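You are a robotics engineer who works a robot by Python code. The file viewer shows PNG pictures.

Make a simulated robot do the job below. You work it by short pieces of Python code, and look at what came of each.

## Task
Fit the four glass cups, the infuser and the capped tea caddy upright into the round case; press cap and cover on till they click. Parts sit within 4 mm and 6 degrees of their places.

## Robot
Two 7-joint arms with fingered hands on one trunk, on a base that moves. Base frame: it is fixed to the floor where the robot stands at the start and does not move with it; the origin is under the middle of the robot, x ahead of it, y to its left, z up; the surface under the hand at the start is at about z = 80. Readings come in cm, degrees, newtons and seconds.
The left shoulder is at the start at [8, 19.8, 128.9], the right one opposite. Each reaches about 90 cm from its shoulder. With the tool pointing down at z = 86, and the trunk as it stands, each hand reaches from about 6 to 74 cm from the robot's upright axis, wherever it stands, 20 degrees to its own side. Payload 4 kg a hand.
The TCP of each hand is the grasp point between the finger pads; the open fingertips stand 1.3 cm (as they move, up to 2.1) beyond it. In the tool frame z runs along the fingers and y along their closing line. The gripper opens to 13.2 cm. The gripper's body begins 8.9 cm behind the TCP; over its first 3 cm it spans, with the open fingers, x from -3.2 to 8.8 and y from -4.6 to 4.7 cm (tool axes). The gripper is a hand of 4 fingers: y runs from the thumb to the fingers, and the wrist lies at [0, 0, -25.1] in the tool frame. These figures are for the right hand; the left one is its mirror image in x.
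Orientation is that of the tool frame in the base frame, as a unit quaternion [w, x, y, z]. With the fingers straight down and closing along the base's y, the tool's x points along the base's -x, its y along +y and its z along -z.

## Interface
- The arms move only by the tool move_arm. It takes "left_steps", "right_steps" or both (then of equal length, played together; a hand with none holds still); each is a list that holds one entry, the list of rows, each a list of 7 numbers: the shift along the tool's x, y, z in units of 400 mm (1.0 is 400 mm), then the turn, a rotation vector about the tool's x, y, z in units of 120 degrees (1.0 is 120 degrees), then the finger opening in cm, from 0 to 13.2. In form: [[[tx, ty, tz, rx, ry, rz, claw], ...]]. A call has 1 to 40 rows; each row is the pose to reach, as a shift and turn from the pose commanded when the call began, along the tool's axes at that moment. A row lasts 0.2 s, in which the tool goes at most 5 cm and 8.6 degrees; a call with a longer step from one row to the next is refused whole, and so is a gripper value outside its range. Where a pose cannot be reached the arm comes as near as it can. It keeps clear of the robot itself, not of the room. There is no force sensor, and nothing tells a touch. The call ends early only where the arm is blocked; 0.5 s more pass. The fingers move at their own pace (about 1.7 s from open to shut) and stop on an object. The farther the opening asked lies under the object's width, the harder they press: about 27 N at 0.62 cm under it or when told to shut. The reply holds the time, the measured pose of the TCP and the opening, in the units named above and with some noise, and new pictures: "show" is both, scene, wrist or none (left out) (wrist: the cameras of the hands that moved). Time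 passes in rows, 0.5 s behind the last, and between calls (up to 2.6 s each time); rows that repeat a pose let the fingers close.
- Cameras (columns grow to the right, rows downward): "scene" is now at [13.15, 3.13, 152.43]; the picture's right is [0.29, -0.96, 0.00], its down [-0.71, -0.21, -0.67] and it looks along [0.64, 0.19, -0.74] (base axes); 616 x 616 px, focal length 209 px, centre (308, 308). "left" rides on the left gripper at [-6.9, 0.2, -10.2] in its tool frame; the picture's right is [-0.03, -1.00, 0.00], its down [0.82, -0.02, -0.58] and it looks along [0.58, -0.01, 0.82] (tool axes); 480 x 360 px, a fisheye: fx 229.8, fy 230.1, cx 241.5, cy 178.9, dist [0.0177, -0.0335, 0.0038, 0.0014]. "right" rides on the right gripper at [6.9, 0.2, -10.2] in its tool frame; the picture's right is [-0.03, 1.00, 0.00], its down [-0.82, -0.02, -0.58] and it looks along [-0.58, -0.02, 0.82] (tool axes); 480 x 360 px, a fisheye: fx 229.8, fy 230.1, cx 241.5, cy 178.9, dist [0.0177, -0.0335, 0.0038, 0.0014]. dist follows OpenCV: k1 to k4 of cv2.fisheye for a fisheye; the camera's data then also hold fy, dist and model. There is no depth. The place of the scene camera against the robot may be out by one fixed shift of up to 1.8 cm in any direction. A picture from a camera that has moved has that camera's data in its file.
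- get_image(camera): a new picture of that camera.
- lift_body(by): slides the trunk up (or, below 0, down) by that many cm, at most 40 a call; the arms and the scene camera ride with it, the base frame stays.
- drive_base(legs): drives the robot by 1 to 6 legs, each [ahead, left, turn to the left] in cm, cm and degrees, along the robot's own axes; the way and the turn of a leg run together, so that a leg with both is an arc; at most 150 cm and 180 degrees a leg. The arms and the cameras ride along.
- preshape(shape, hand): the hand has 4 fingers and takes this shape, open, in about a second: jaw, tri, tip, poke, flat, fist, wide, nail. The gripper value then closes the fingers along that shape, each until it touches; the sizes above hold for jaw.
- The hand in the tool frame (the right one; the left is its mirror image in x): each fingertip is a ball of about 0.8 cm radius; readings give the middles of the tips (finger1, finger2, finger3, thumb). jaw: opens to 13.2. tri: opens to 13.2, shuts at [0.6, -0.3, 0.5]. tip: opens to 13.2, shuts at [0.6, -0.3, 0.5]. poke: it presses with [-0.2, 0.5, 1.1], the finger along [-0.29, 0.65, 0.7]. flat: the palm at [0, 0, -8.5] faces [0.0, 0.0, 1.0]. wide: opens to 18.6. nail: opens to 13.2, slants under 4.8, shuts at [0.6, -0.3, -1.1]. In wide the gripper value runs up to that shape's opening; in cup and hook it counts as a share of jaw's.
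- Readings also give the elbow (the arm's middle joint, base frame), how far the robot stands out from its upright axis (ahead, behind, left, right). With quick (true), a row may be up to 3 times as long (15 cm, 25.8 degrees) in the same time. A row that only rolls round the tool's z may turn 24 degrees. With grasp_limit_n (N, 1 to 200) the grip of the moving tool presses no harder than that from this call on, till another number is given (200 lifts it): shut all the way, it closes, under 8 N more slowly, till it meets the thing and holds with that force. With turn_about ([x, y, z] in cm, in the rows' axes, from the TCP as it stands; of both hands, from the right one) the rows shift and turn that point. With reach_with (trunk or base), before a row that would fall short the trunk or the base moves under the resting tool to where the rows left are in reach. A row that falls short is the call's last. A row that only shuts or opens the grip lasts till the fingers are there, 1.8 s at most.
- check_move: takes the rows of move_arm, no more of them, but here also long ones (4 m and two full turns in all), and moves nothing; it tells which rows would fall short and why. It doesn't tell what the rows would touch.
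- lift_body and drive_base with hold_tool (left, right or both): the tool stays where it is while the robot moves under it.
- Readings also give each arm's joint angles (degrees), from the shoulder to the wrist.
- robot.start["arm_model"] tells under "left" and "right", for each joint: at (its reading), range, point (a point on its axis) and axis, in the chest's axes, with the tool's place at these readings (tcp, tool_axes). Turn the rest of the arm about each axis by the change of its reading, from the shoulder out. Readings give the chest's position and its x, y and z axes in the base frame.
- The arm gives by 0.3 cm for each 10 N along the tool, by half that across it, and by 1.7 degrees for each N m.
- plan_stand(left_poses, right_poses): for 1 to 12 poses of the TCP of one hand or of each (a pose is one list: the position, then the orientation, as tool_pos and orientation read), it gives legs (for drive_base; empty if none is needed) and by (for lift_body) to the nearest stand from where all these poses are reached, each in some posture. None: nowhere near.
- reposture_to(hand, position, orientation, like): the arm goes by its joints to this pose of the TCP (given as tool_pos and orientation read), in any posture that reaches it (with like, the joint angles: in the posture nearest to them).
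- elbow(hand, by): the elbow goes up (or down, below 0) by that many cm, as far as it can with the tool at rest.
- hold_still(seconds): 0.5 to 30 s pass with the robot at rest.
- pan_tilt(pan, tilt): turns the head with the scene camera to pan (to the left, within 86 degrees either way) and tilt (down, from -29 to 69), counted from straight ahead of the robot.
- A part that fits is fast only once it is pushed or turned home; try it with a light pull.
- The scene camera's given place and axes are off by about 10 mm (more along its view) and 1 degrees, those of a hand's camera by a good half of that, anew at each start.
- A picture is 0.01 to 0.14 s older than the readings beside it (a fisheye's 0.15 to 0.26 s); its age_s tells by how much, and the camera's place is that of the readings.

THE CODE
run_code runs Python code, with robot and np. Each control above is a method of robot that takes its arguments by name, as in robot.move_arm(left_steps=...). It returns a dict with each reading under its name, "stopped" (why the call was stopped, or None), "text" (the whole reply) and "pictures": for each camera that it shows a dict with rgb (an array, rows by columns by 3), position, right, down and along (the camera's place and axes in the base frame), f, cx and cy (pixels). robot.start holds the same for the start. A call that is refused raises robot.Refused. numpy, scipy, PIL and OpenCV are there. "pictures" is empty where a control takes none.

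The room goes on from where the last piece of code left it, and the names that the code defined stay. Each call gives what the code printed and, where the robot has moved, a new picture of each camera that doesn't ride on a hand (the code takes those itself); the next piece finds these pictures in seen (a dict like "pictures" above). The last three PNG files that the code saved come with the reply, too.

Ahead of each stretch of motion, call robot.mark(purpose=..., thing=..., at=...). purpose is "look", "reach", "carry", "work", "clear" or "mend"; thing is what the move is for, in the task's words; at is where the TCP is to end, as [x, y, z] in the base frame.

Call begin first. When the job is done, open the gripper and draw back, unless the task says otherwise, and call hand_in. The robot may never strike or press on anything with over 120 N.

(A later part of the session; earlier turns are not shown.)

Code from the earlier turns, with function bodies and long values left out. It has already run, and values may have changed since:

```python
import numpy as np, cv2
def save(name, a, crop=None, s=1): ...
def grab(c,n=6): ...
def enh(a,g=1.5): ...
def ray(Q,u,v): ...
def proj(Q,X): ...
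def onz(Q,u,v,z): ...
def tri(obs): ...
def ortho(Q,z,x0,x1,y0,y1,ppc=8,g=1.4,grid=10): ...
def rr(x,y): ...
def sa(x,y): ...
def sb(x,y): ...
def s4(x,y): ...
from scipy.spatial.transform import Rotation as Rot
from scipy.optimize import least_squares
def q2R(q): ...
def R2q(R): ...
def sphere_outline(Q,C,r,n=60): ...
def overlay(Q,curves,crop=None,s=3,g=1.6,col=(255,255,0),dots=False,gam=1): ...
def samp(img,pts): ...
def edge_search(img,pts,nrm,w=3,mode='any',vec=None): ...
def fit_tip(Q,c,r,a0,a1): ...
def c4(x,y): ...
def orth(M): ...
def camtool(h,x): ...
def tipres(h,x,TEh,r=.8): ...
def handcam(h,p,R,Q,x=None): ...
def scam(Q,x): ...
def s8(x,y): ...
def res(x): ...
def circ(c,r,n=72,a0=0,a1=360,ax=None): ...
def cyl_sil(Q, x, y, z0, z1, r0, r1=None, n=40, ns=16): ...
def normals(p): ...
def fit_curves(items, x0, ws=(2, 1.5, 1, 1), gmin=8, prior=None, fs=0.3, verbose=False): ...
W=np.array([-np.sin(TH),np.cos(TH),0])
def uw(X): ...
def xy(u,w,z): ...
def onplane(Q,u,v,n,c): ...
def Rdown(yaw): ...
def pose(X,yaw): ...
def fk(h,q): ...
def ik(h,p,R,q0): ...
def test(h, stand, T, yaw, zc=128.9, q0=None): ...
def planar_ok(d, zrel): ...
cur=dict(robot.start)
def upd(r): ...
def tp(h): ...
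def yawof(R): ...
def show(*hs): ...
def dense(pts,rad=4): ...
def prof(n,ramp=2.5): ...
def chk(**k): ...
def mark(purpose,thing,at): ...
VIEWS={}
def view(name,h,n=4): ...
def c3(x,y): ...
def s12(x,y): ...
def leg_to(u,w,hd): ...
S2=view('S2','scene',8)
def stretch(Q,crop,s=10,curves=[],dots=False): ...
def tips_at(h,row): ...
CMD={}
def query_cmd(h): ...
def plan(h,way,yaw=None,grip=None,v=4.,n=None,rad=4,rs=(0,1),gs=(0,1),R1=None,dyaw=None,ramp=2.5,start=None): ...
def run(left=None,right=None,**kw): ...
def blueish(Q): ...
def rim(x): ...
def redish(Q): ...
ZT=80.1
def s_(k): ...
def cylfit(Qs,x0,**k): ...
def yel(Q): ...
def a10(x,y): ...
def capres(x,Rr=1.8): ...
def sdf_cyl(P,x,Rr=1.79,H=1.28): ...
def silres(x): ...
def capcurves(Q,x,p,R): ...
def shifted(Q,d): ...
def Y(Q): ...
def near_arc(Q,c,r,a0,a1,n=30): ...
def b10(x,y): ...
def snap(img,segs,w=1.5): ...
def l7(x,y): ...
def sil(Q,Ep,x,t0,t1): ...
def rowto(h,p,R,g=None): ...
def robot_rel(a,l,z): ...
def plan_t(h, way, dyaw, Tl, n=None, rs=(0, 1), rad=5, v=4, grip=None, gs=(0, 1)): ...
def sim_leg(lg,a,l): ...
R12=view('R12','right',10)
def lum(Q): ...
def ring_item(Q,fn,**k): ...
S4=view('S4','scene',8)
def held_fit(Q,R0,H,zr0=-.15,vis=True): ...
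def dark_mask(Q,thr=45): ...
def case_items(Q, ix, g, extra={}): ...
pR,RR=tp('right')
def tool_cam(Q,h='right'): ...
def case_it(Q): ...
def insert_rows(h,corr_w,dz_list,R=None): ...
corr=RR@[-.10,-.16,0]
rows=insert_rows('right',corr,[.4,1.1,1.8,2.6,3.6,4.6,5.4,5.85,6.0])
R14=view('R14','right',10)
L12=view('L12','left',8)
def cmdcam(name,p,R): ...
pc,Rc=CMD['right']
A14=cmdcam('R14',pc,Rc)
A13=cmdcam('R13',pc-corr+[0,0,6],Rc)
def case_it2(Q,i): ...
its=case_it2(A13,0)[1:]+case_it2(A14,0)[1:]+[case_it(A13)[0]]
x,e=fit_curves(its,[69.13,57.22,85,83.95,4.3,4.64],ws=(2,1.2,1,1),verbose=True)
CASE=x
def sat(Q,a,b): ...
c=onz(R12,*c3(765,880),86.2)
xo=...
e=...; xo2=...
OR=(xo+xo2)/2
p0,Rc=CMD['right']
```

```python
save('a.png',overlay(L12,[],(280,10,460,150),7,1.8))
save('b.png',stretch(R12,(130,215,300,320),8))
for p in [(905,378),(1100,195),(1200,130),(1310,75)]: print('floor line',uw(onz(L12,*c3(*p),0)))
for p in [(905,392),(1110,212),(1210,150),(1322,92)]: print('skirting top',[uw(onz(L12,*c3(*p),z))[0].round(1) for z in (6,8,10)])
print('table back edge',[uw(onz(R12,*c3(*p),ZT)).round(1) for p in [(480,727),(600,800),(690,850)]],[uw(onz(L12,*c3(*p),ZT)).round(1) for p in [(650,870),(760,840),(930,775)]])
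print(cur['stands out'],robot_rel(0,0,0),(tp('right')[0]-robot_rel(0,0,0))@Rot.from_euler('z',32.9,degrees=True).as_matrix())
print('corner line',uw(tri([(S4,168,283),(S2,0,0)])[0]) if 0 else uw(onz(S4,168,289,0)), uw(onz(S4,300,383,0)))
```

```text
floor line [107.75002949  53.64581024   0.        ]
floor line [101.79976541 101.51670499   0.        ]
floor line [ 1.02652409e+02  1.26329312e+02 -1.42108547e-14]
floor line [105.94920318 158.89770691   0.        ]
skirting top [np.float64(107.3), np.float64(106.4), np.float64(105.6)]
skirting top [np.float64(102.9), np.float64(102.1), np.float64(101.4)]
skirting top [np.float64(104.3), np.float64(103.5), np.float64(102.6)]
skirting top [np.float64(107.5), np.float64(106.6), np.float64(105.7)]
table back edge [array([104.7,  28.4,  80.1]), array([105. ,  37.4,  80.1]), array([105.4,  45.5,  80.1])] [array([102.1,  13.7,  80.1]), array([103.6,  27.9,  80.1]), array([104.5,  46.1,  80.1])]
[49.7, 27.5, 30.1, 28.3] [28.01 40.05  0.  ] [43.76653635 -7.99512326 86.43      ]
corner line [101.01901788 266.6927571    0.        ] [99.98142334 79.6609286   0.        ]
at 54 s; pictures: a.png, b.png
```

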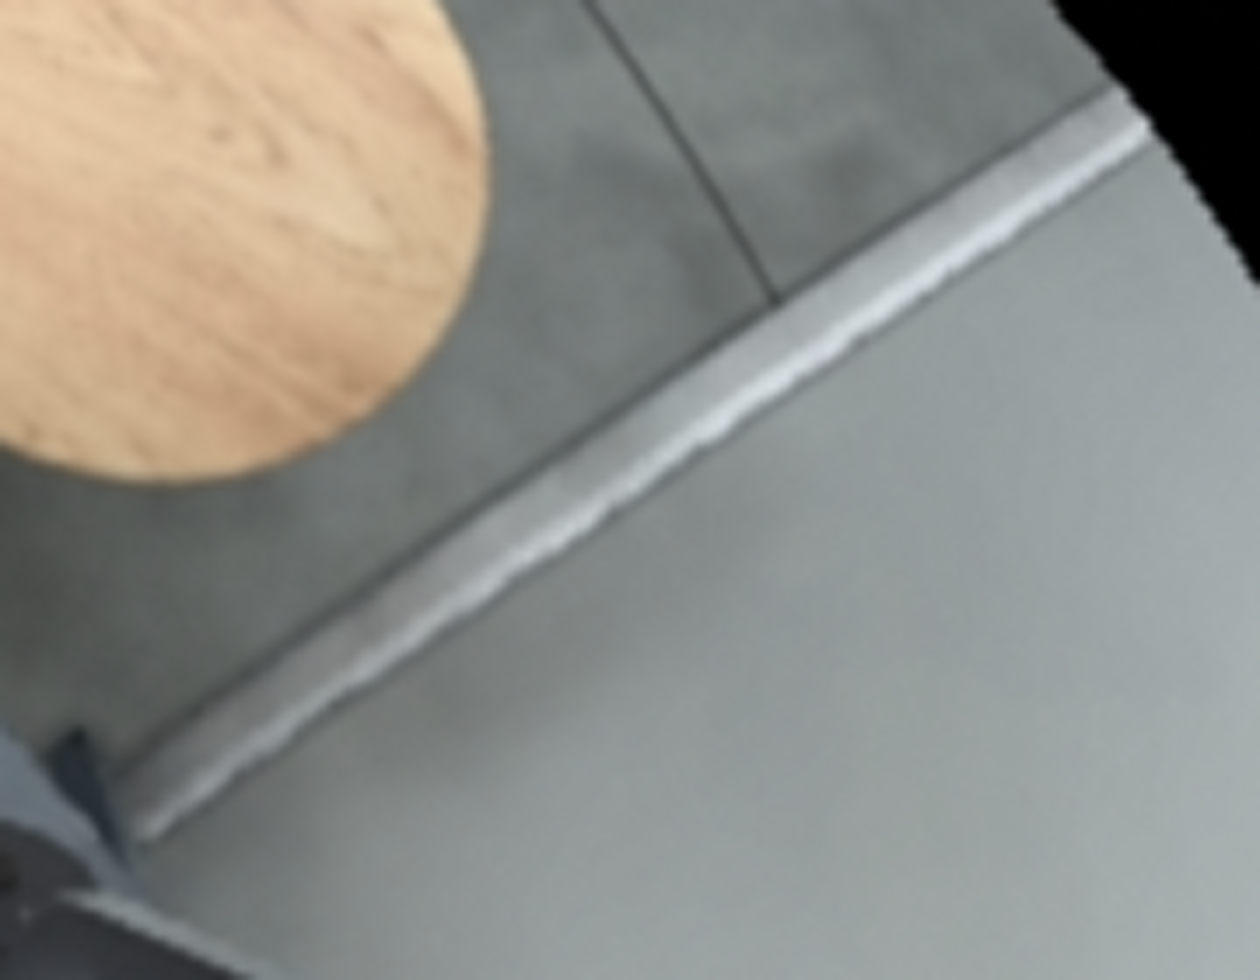

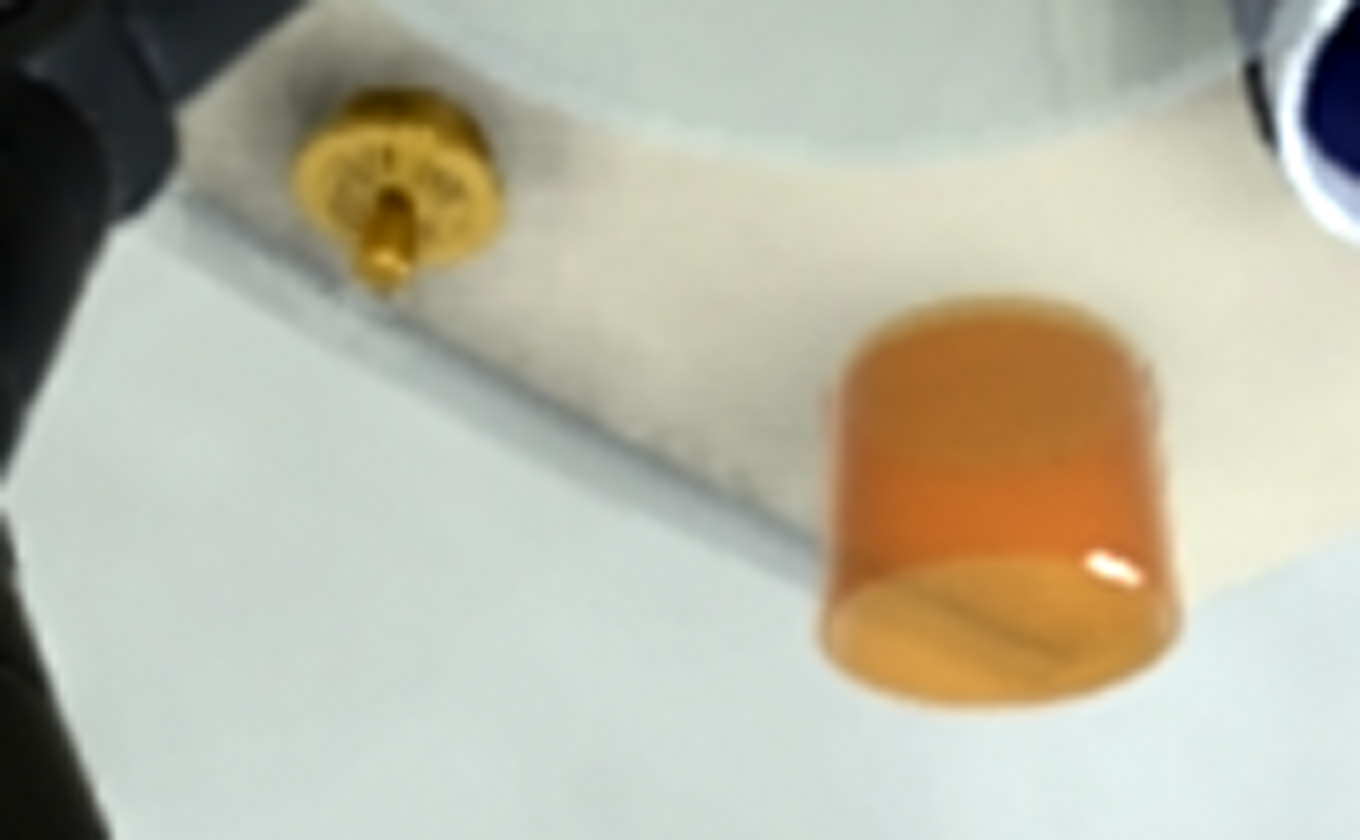

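```python
print([uw(onz(L12,280+(x+.5)/7-.5,10+(y+.5)/7-.5,0)).round(1) for x,y in [(778,298),(400,562),(1100,90)]])
p0,Rc=CMD['right'];p1=p0+Rc@[-.05,0,0]+[0,0,-.25]
mark('carry','blue glass cup',p1)
run(right=[rowto('right',p1,Rc),rowto('right',p1,Rc),rowto('right',p1,Rc,9.0)]);print(cur['right_fingertips'])
R15=view('R15','right',6);VIEWS['R15']['cmd']=CMD['right']
save('a.png',stretch(R15,(130,30,345,250),5))
LEAN=Rot.from_rotvec(-W*np.radians(2)).as_matrix();Ror=LEAN@Rdown(25);print(uw(Ror[:,2]))
T=np.array([83.1,66.25,90.0])
rows=plan('right',[p1+[0,0,4.5],T+[0,0,.5],T],yaw=25,R1=Ror,rs=(.2,.9),rad=3,v=3.5);chk(right=rows)
if cur['right_grip_width']>8.5:
    mark('reach','orange glass cup',T)
    run(right=rows);print(cur['stands out'])
    R16=view('R16','right',10);VIEWS['R16']['cmd']=CMD['right'];L13=view('L13','left',8)
    save('b.png',overlay(R16,[proj(R16,circ([83.1,66.25,86.2],3.7))],None,3,1.6,dots=True))
    save('c.png',stretch(L13,(165,185,320,310),8))
```

```text
[array([103.9, 118.2,  -0. ]), array([103.4,  80.2,   0. ]), array([105. , 160.1,   0. ])]
t 56.2 stopped None base [28.01, 40.05, 32.9] chest [28.05, 40.34, 142.87]
right xyz [68.99 57.2  86.09] uw [81.05 38.25 86.09] yaw 61.8 tilt [-0.1  -0.06] grip 9.14 q [-18.0, 15.8, -20.1, 103.9, 136.8, 123.9, 35.9] elbow [ 57.  20. 110.]
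right meas-cmd [-0.09 -0.09 -0.02] [-0.06  0.1  -0.15]
["right joints allow a turn about the tool's z of: [130.0, -200.0]"]
[[1.81, 5.4, 0.58], [-1.79, 5.25, 0.5], [-1.75, -5.42, 0.51], [1.76, -5.23, 0.52]]
R15 cam in tool [  6.78   0.17 -10.16] [-0.5746 -0.0133  0.8184] [-0.0251  0.9997 -0.0014]
[ 3.48994967e-02 -1.25928045e-19 -9.99390827e-01]
[9] every row is in reach
right fingertips at the last pose, as now bent (base frame): [[79.2, 70.4, 89.3], [82.5, 71.8, 89.5], [87.0, 62.1, 89.6], [83.7, 60.7, 89.5]]
t 58.5 stopped None base [28.01, 40.05, 32.9] chest [28.11, 40.38, 142.87]
right xyz [82.99 66.38 90.  ] uw [96.89 43.66 90.  ] yaw 25.1 tilt [1.68 0.37] grip 9.18 q [-13.0, 43.7, -17.3, 66.5, 142.9, 111.4, 74.6] elbow [ 70.  27. 117.]
right meas-cmd [-0.11  0.13  0.  ] [-0.13  0.26  0.07]
["right joints allow a turn about the tool's z of: [90.0, -240.0]"]
[65.2, 27.5, 30.1, 27.9]
R16 cam in tool [  6.97   0.15 -10.15] [-0.5767 -0.0154  0.8169] [-0.0284  0.9995 -0.0014]
L13 cam in tool [ -6.86   0.12 -10.26] [ 0.5804 -0.0142  0.8141] [-0.0232 -0.9997 -0.001 ]
at 58 s; pictures: scene, a.png, b.png, c.png
```

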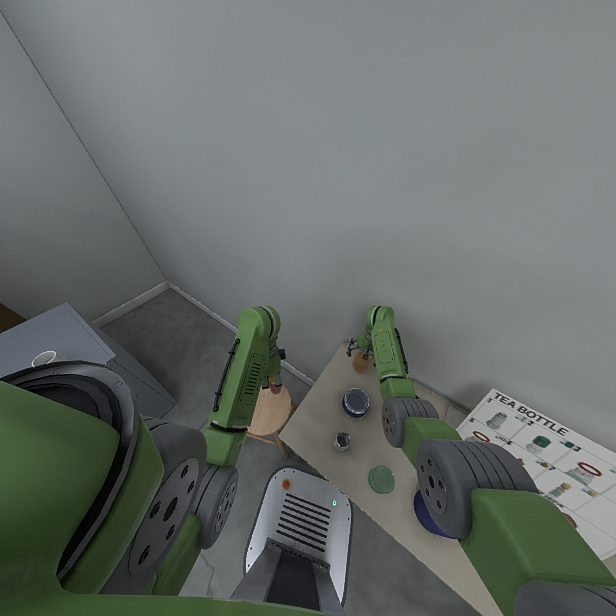

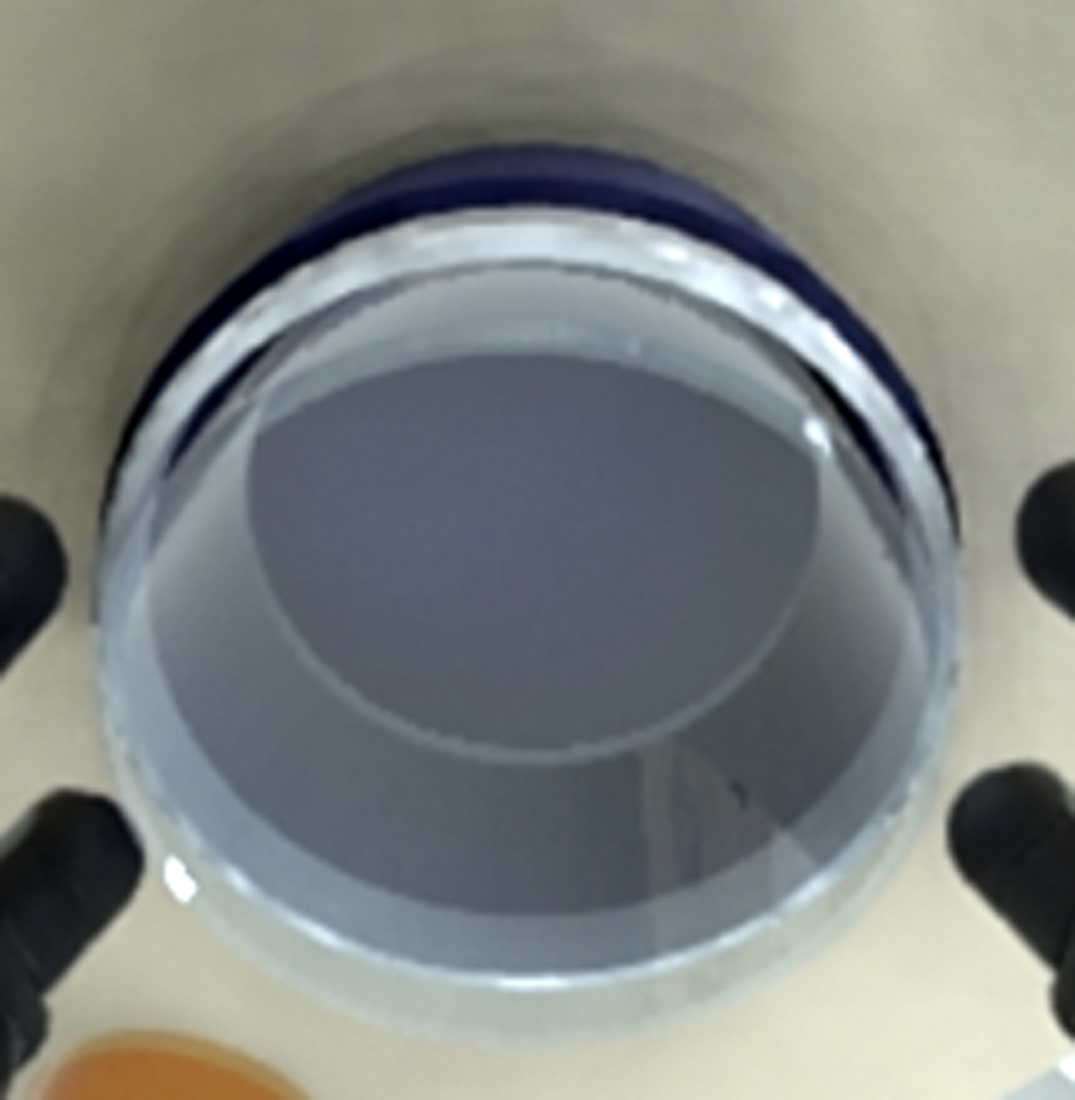

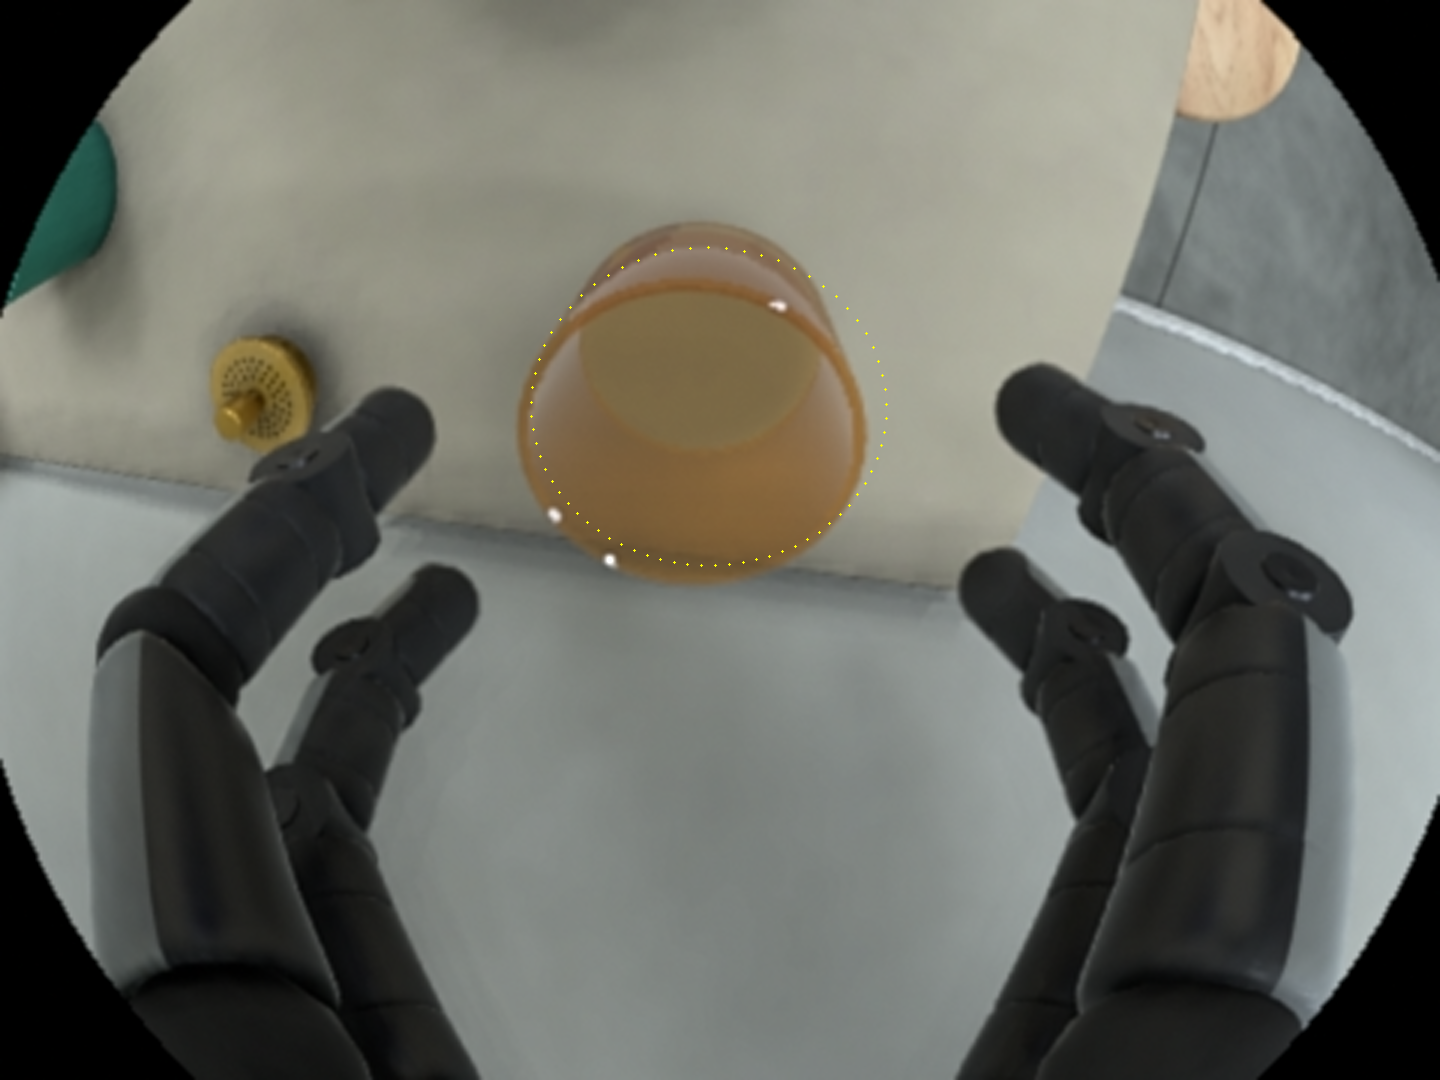

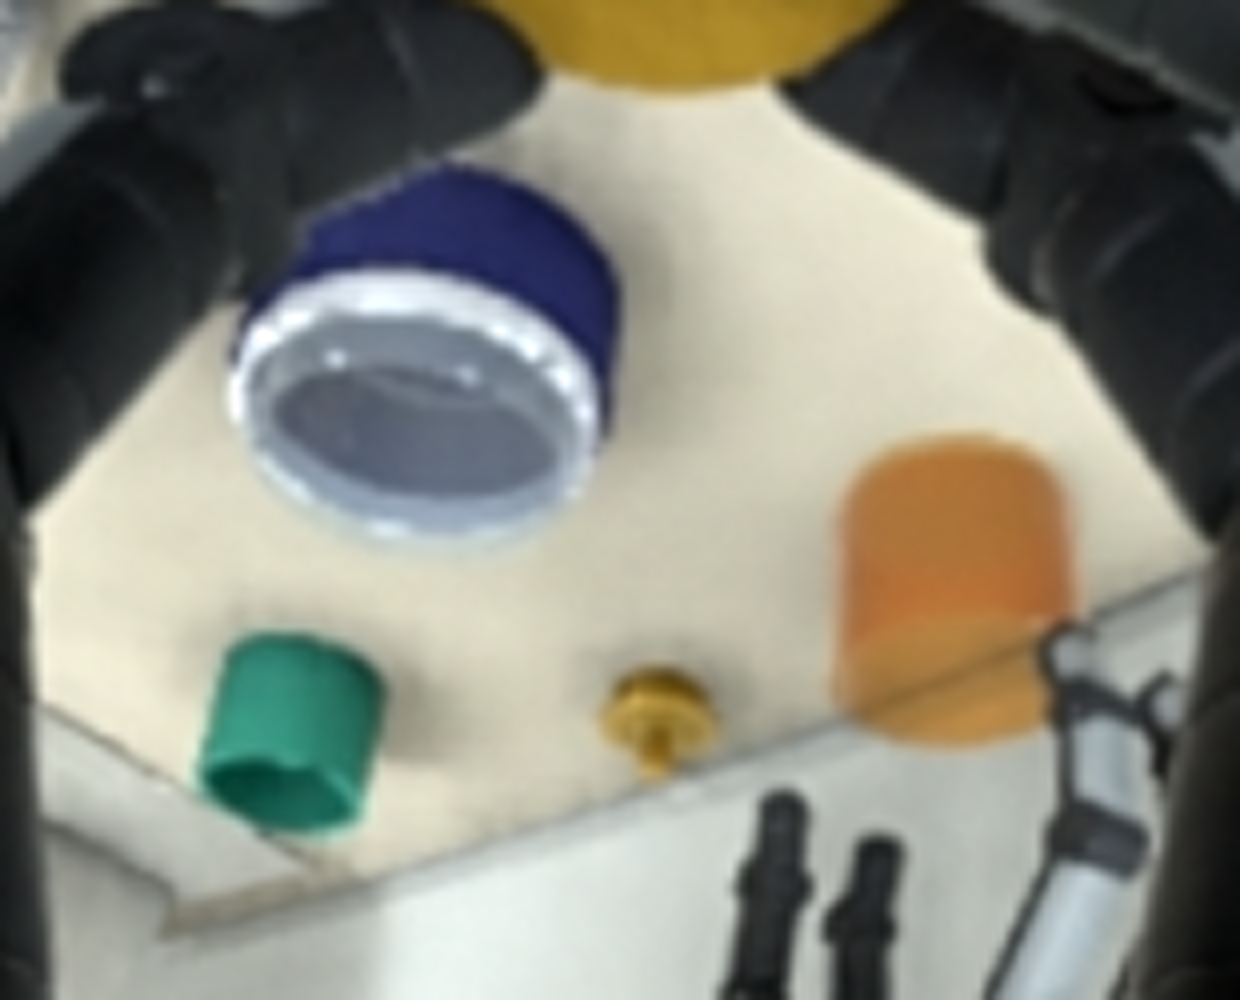

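```python
def vcam(name):
    Q=VIEWS[name];return handcam(Q['h'],*Q['cmd'],Q)
def cup_items(Q,img_out,gout=3):
    # x: cx,cy,zrim,ro,ri,zfloor
    c=lambda x,z:np.array([x[0],x[1],z])
    return [(Q,lambda x:near_arc(Q,c(x,x[2]),x[3],60,300,60),dict(img=img_out,gmin=gout)),
            (Q,lambda x:near_arc(Q,c(x,x[2]),x[4],-100,100,50),dict(gmin=3)),
            (Q,lambda x:near_arc(Q,c(x,x[5]),x[4],90,270,40),dict(gmin=2))]
A=vcam('R16');c=onz(A,*c3(692,428),86.2)
x,e=fit_curves(cup_items(A,lum(A)*.3+sat(A,0,2)),[c[0],c[1],86.2,3.65,3.4,80.7],ws=(2,1.2,1,1),verbose=True,prior=lambda x:[(x[5]-80.7)*100]);print(np.round(x,3),uw([*x[:2],0]));OR=x
save('a.png',stretch(A,(160,65,300,205),8,e,dots=True))
print('edge',[uw(onz(A,*c3(*p),ZT)).round(2) for p in [(420,520),(880,580)]])
A=vcam('R15')
its=[(A,lambda x:near_arc(A,np.array(x[:3]),x[3],120,240,40),dict(img=blueish(A),gmin=1)),(A,lambda x:near_arc(A,np.array(x[:3]),x[4],-45,45,30),dict(gmin=4)),(A,lambda x:near_arc(A,np.array([x[0],x[1],x[5]]),x[4],60,300,40),dict(gmin=2))]
x,e=fit_curves(its,[69.15,57.25,86.45,4.13,3.86,81.25],ws=(2,1.2,1,1),verbose=True,prior=lambda x:[(x[3]-4.13)*30]);print('blue',np.round(x,3),'case',CASE[:2]);BLUE=x
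save('b.png',stretch(A,(130,30,345,250),5,e,dots=True))
```

```text
n [12, 23, 33] mad 0.279
[83.503 65.9   86.185  3.677  3.494 80.7  ] [97.26803023 43.06310691  0.        ]
edge [array([105.32,  34.08,  80.1 ]), array([105.46,  50.78,  80.1 ])]
n [40, 25, 34] mad 0.209
blue [69.23  57.237 86.425  4.13   3.858 81.186] case [69.19723232 57.29524406]
at 58 s; pictures: a.png, b.png
```

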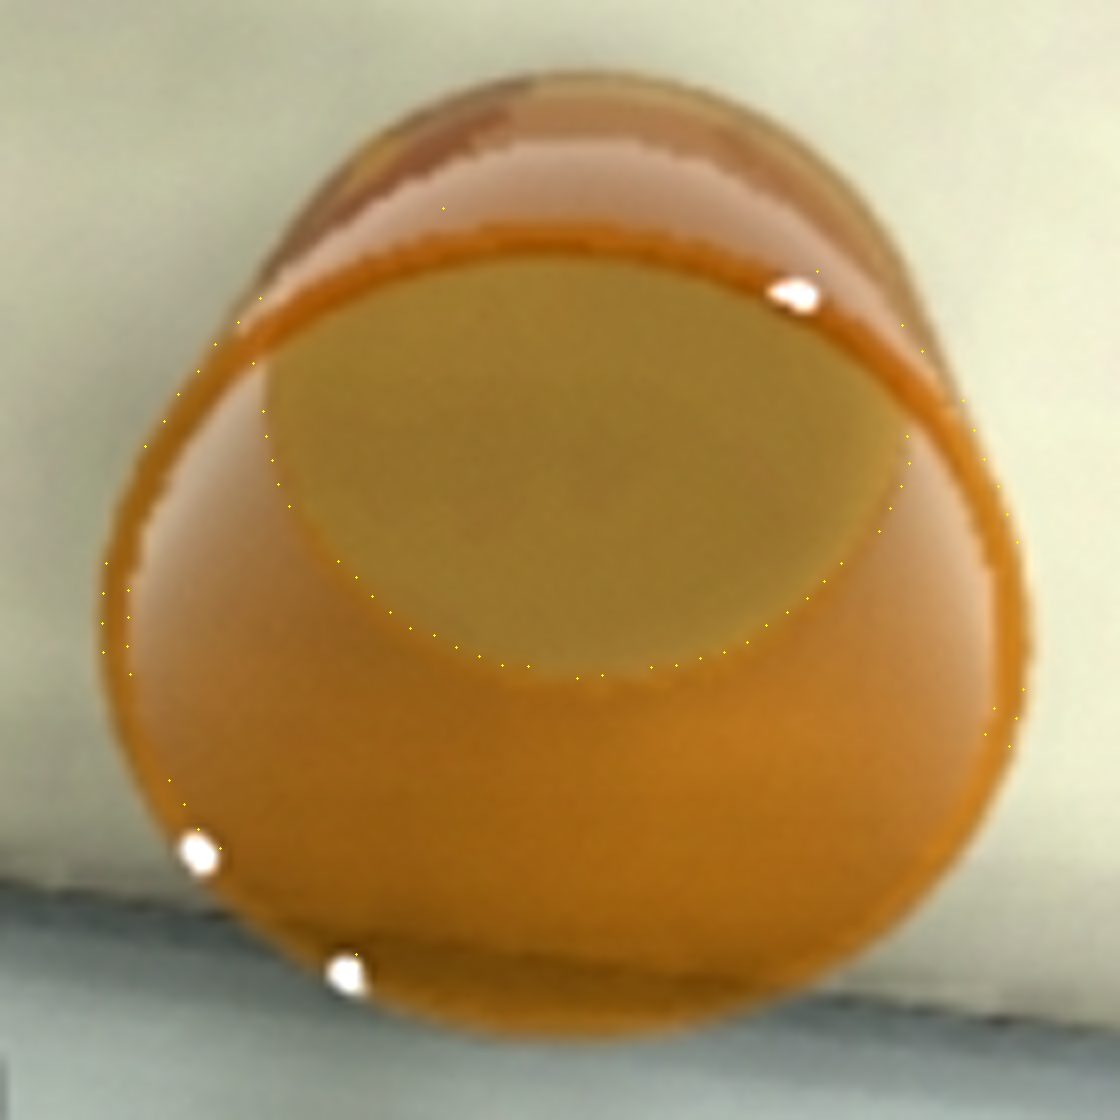

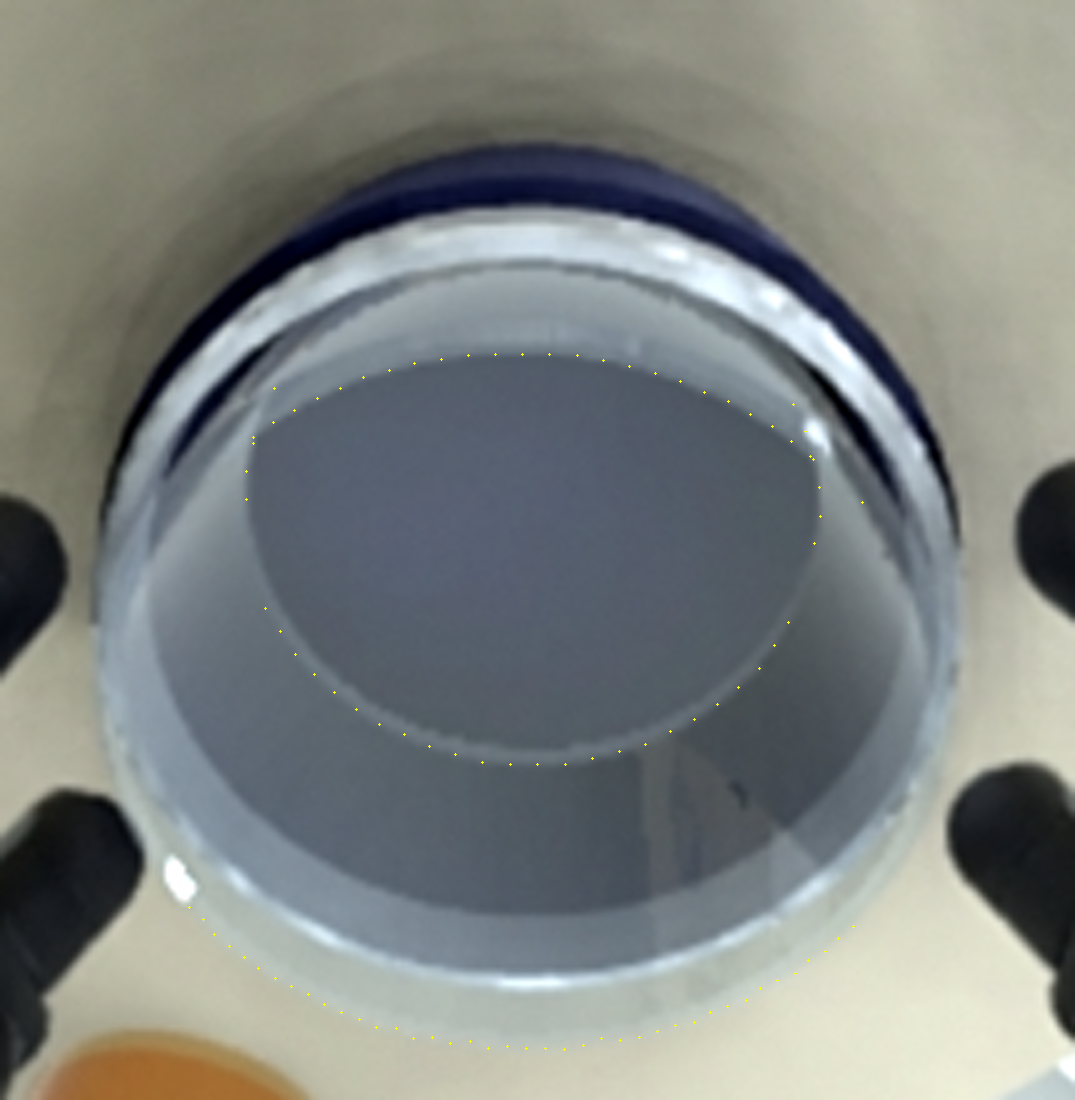

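```python
def circ_from(Q,pts,z):
    X=onz(Q,np.array(pts)[:,0],np.array(pts)[:,1],z)[:,:2]
    f=least_squares(lambda x:np.linalg.norm(X-x[:2],axis=1)-x[2],[*X.mean(0),3]);return f.x
def cr(o,s): return lambda x,y:(o[0]+(x+.5)/s-.5,o[1]+(y+.5)/s-.5)
A=vcam('R16');k=cr((160,65),8)
c=circ_from(A,[k(98,610),k(1032,650),k(570,1045),k(570,218),k(200,870),k(930,900)],86.2);print(c)
for zf in (80.6,80.7):
    x,e=fit_curves(cup_items(A,A['f32'][...,2:3]),[c[0],c[1],86.2,c[2],c[2]-.26,zf],ws=(3,2,1.2,1),verbose=True,prior=lambda x:[(x[5]-zf)*100]);print(np.round(x,3),uw([*x[:2],0]));OR=x
save('a.png',stretch(A,(160,65,300,205),8,e,dots=True))
```

```text
[83.92512855 66.0531883   3.73811461]
n [57, 49, 31] mad 0.183
[83.74  65.952 86.557  3.609  3.365 80.6  ] [97.51105849 43.05421128  0.        ]
n [56, 49, 31] mad 0.185
[83.702 65.94  86.628  3.586  3.345 80.7  ] [97.47134413 43.0520322   0.        ]
at 58 s; pictures: a.png
```

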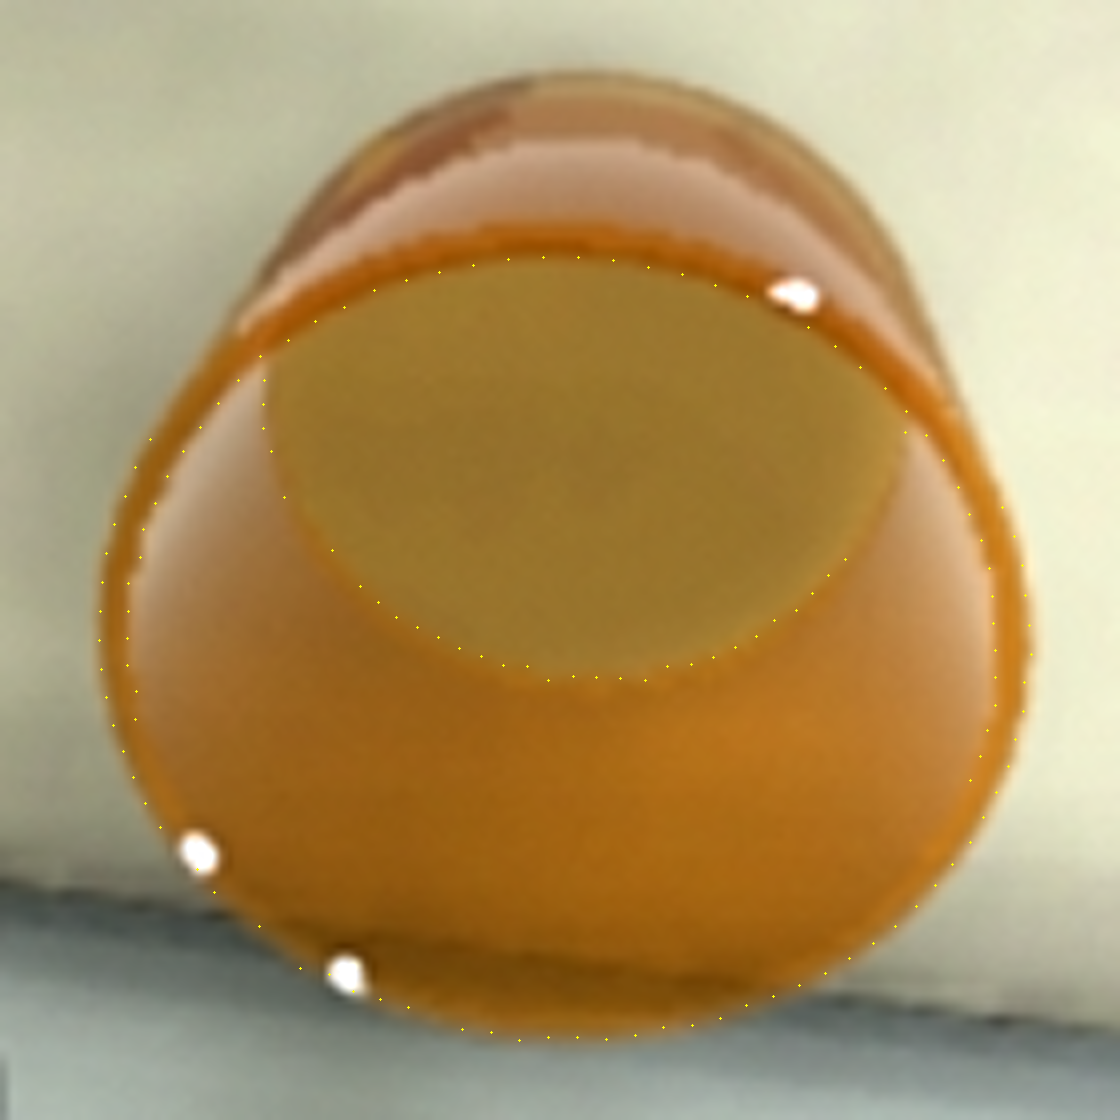

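```python
T=np.array([83.76,65.96,86.42])
rows=plan('right',[T],yaw=25,grip=8.2,n=3,rs=(0,.7));rows+=[rows[-1][:6]+[5.2]]
mark('reach','orange glass cup',T)
run(right=rows,grasp_limit_n=12);print(cur['right_fingertips'])
def vw(name,h='right',n=10):
    view(name,h,n);VIEWS[name]['cmd']=CMD[h];return vcam(name)
A=vw('R17')
c=circ_from
x,e=fit_curves(cup_items(A,A['f32'][...,2:3]),[83.75,65.96,86.5,3.63,3.38,80.65],ws=(4,2,1.2,1),verbose=True,prior=lambda x:[(x[3]-3.63)*100]);print(np.round(x,3),'in tool',np.round((x[:3]-CMD['right'][0])@CMD['right'][1],2))
save('a.png',stretch(A,(140,60,335,250),6,e,dots=True))
A0=vcam('R16')
its=cup_items(A0,A0['f32'][...,2:3])+cup_items(A,A['f32'][...,2:3])
x,e=fit_curves(its,x,ws=(2,1.2,1),verbose=True);print('two views',np.round(x,3))
```

```text
t 60.8 stopped None base [28.01, 40.05, 32.9] chest [28.05, 40.53, 143.02]
right xyz [83.72 65.96 86.49] uw [97.49 43.07 86.49] yaw 25.1 tilt [-0.11 -0.02] grip 5.91 q [-11.9, 48.1, -18.6, 53.7, 149.2, 100.0, 78.9] elbow [ 71.  28. 119.]
right meas-cmd [-0.04  0.    0.07] [-0.02  0.11  0.07]
["right joints allow a turn about the tool's z of: [90.0, -250.0]"]
[[1.83, 3.74, 0.42], [-1.82, 3.79, 0.53], [-1.76, -3.78, 0.53], [1.89, -3.64, 0.55]]
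R17 cam in tool [  6.92   0.26 -10.18] [-0.5788 -0.0146  0.8153] [-2.500e-02  9.997e-01  1.000e-04]
n [53, 42, 34] mad 0.311
[83.738 65.953 86.407  3.63   3.387 80.669] in tool [0.02 0.   0.01]
n [58, 47, 25, 53, 46, 32] mad 0.32
two views [83.931 66.018 86.152  3.731  3.486 80.158]
at 61 s; pictures: scene, a.png
```

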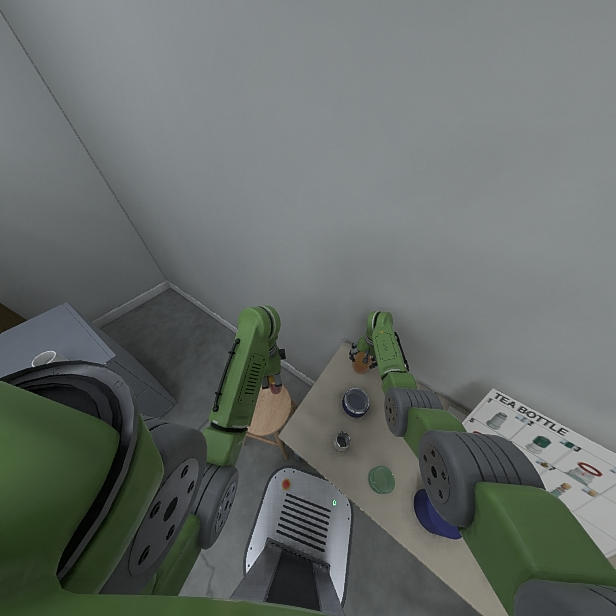

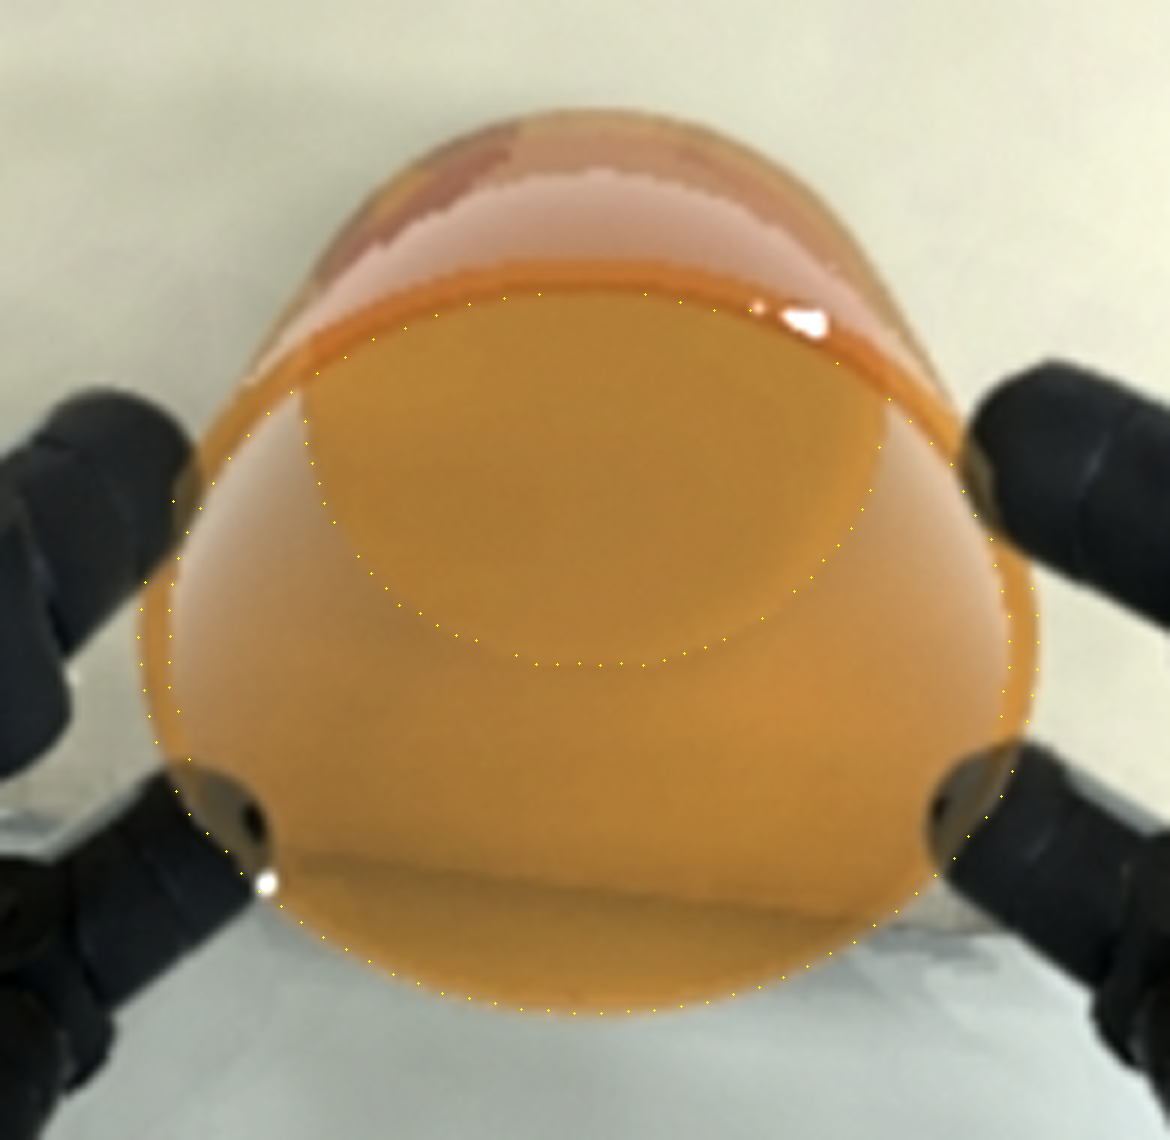

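```python
p0,Rc=CMD['right'];T=np.array([69.21,57.27,94.2])
rows=plan('right',[p0+[-.6,-.3,8.3],T],yaw=25,rad=5,v=3.5);chk(right=rows)
mark('carry','orange glass cup',T)
run(right=rows);print(cur['right_fingertips'])
A=vw('R18');Lv=vw('L14','left',8)
save('a.png',stretch(A,(140,30,335,250),6,[proj(A,circ(CASE[[0,1,3]],CASE[5])),proj(A,circ(BLUE[:3],BLUE[4]))],dots=True))
save('b.png',stretch(Lv,(165,185,285,305),9))
```

```text
[9] every row is in reach
right fingertips at the last pose, as now bent (base frame): [[66.0, 59.8, 93.7], [69.2, 61.4, 93.7], [72.4, 54.6, 93.7], [69.0, 53.1, 93.7]]
t 63.1 stopped None base [28.01, 40.05, 32.9] chest [28.05, 40.33, 143.0]
right xyz [69.13 57.35 94.26] uw [81.22 38.36 94.26] yaw 25.1 tilt [-0.02  0.11] grip 5.91 q [-18.0, 12.2, -7.8, 110.2, 116.3, 152.3, 52.1] elbow [ 58.  21. 110.]
right meas-cmd [-0.08  0.08  0.06] [0.11 0.02 0.07]
["right joints allow a turn about the tool's z of: [120.0, -230.0]"]
[[1.83, 3.74, 0.42], [-1.82, 3.79, 0.53], [-1.76, -3.78, 0.53], [1.89, -3.64, 0.55]]
R18 cam in tool [  6.88   0.28 -10.17] [-0.5763 -0.0155  0.8171] [-0.0254  0.9997  0.0011]
L14 cam in tool [ -6.85   0.11 -10.26] [ 0.5802 -0.0137  0.8144] [-2.320e-02 -9.998e-01 -4.000e-04]
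at 63 s; pictures: scene, a.png, b.png
```

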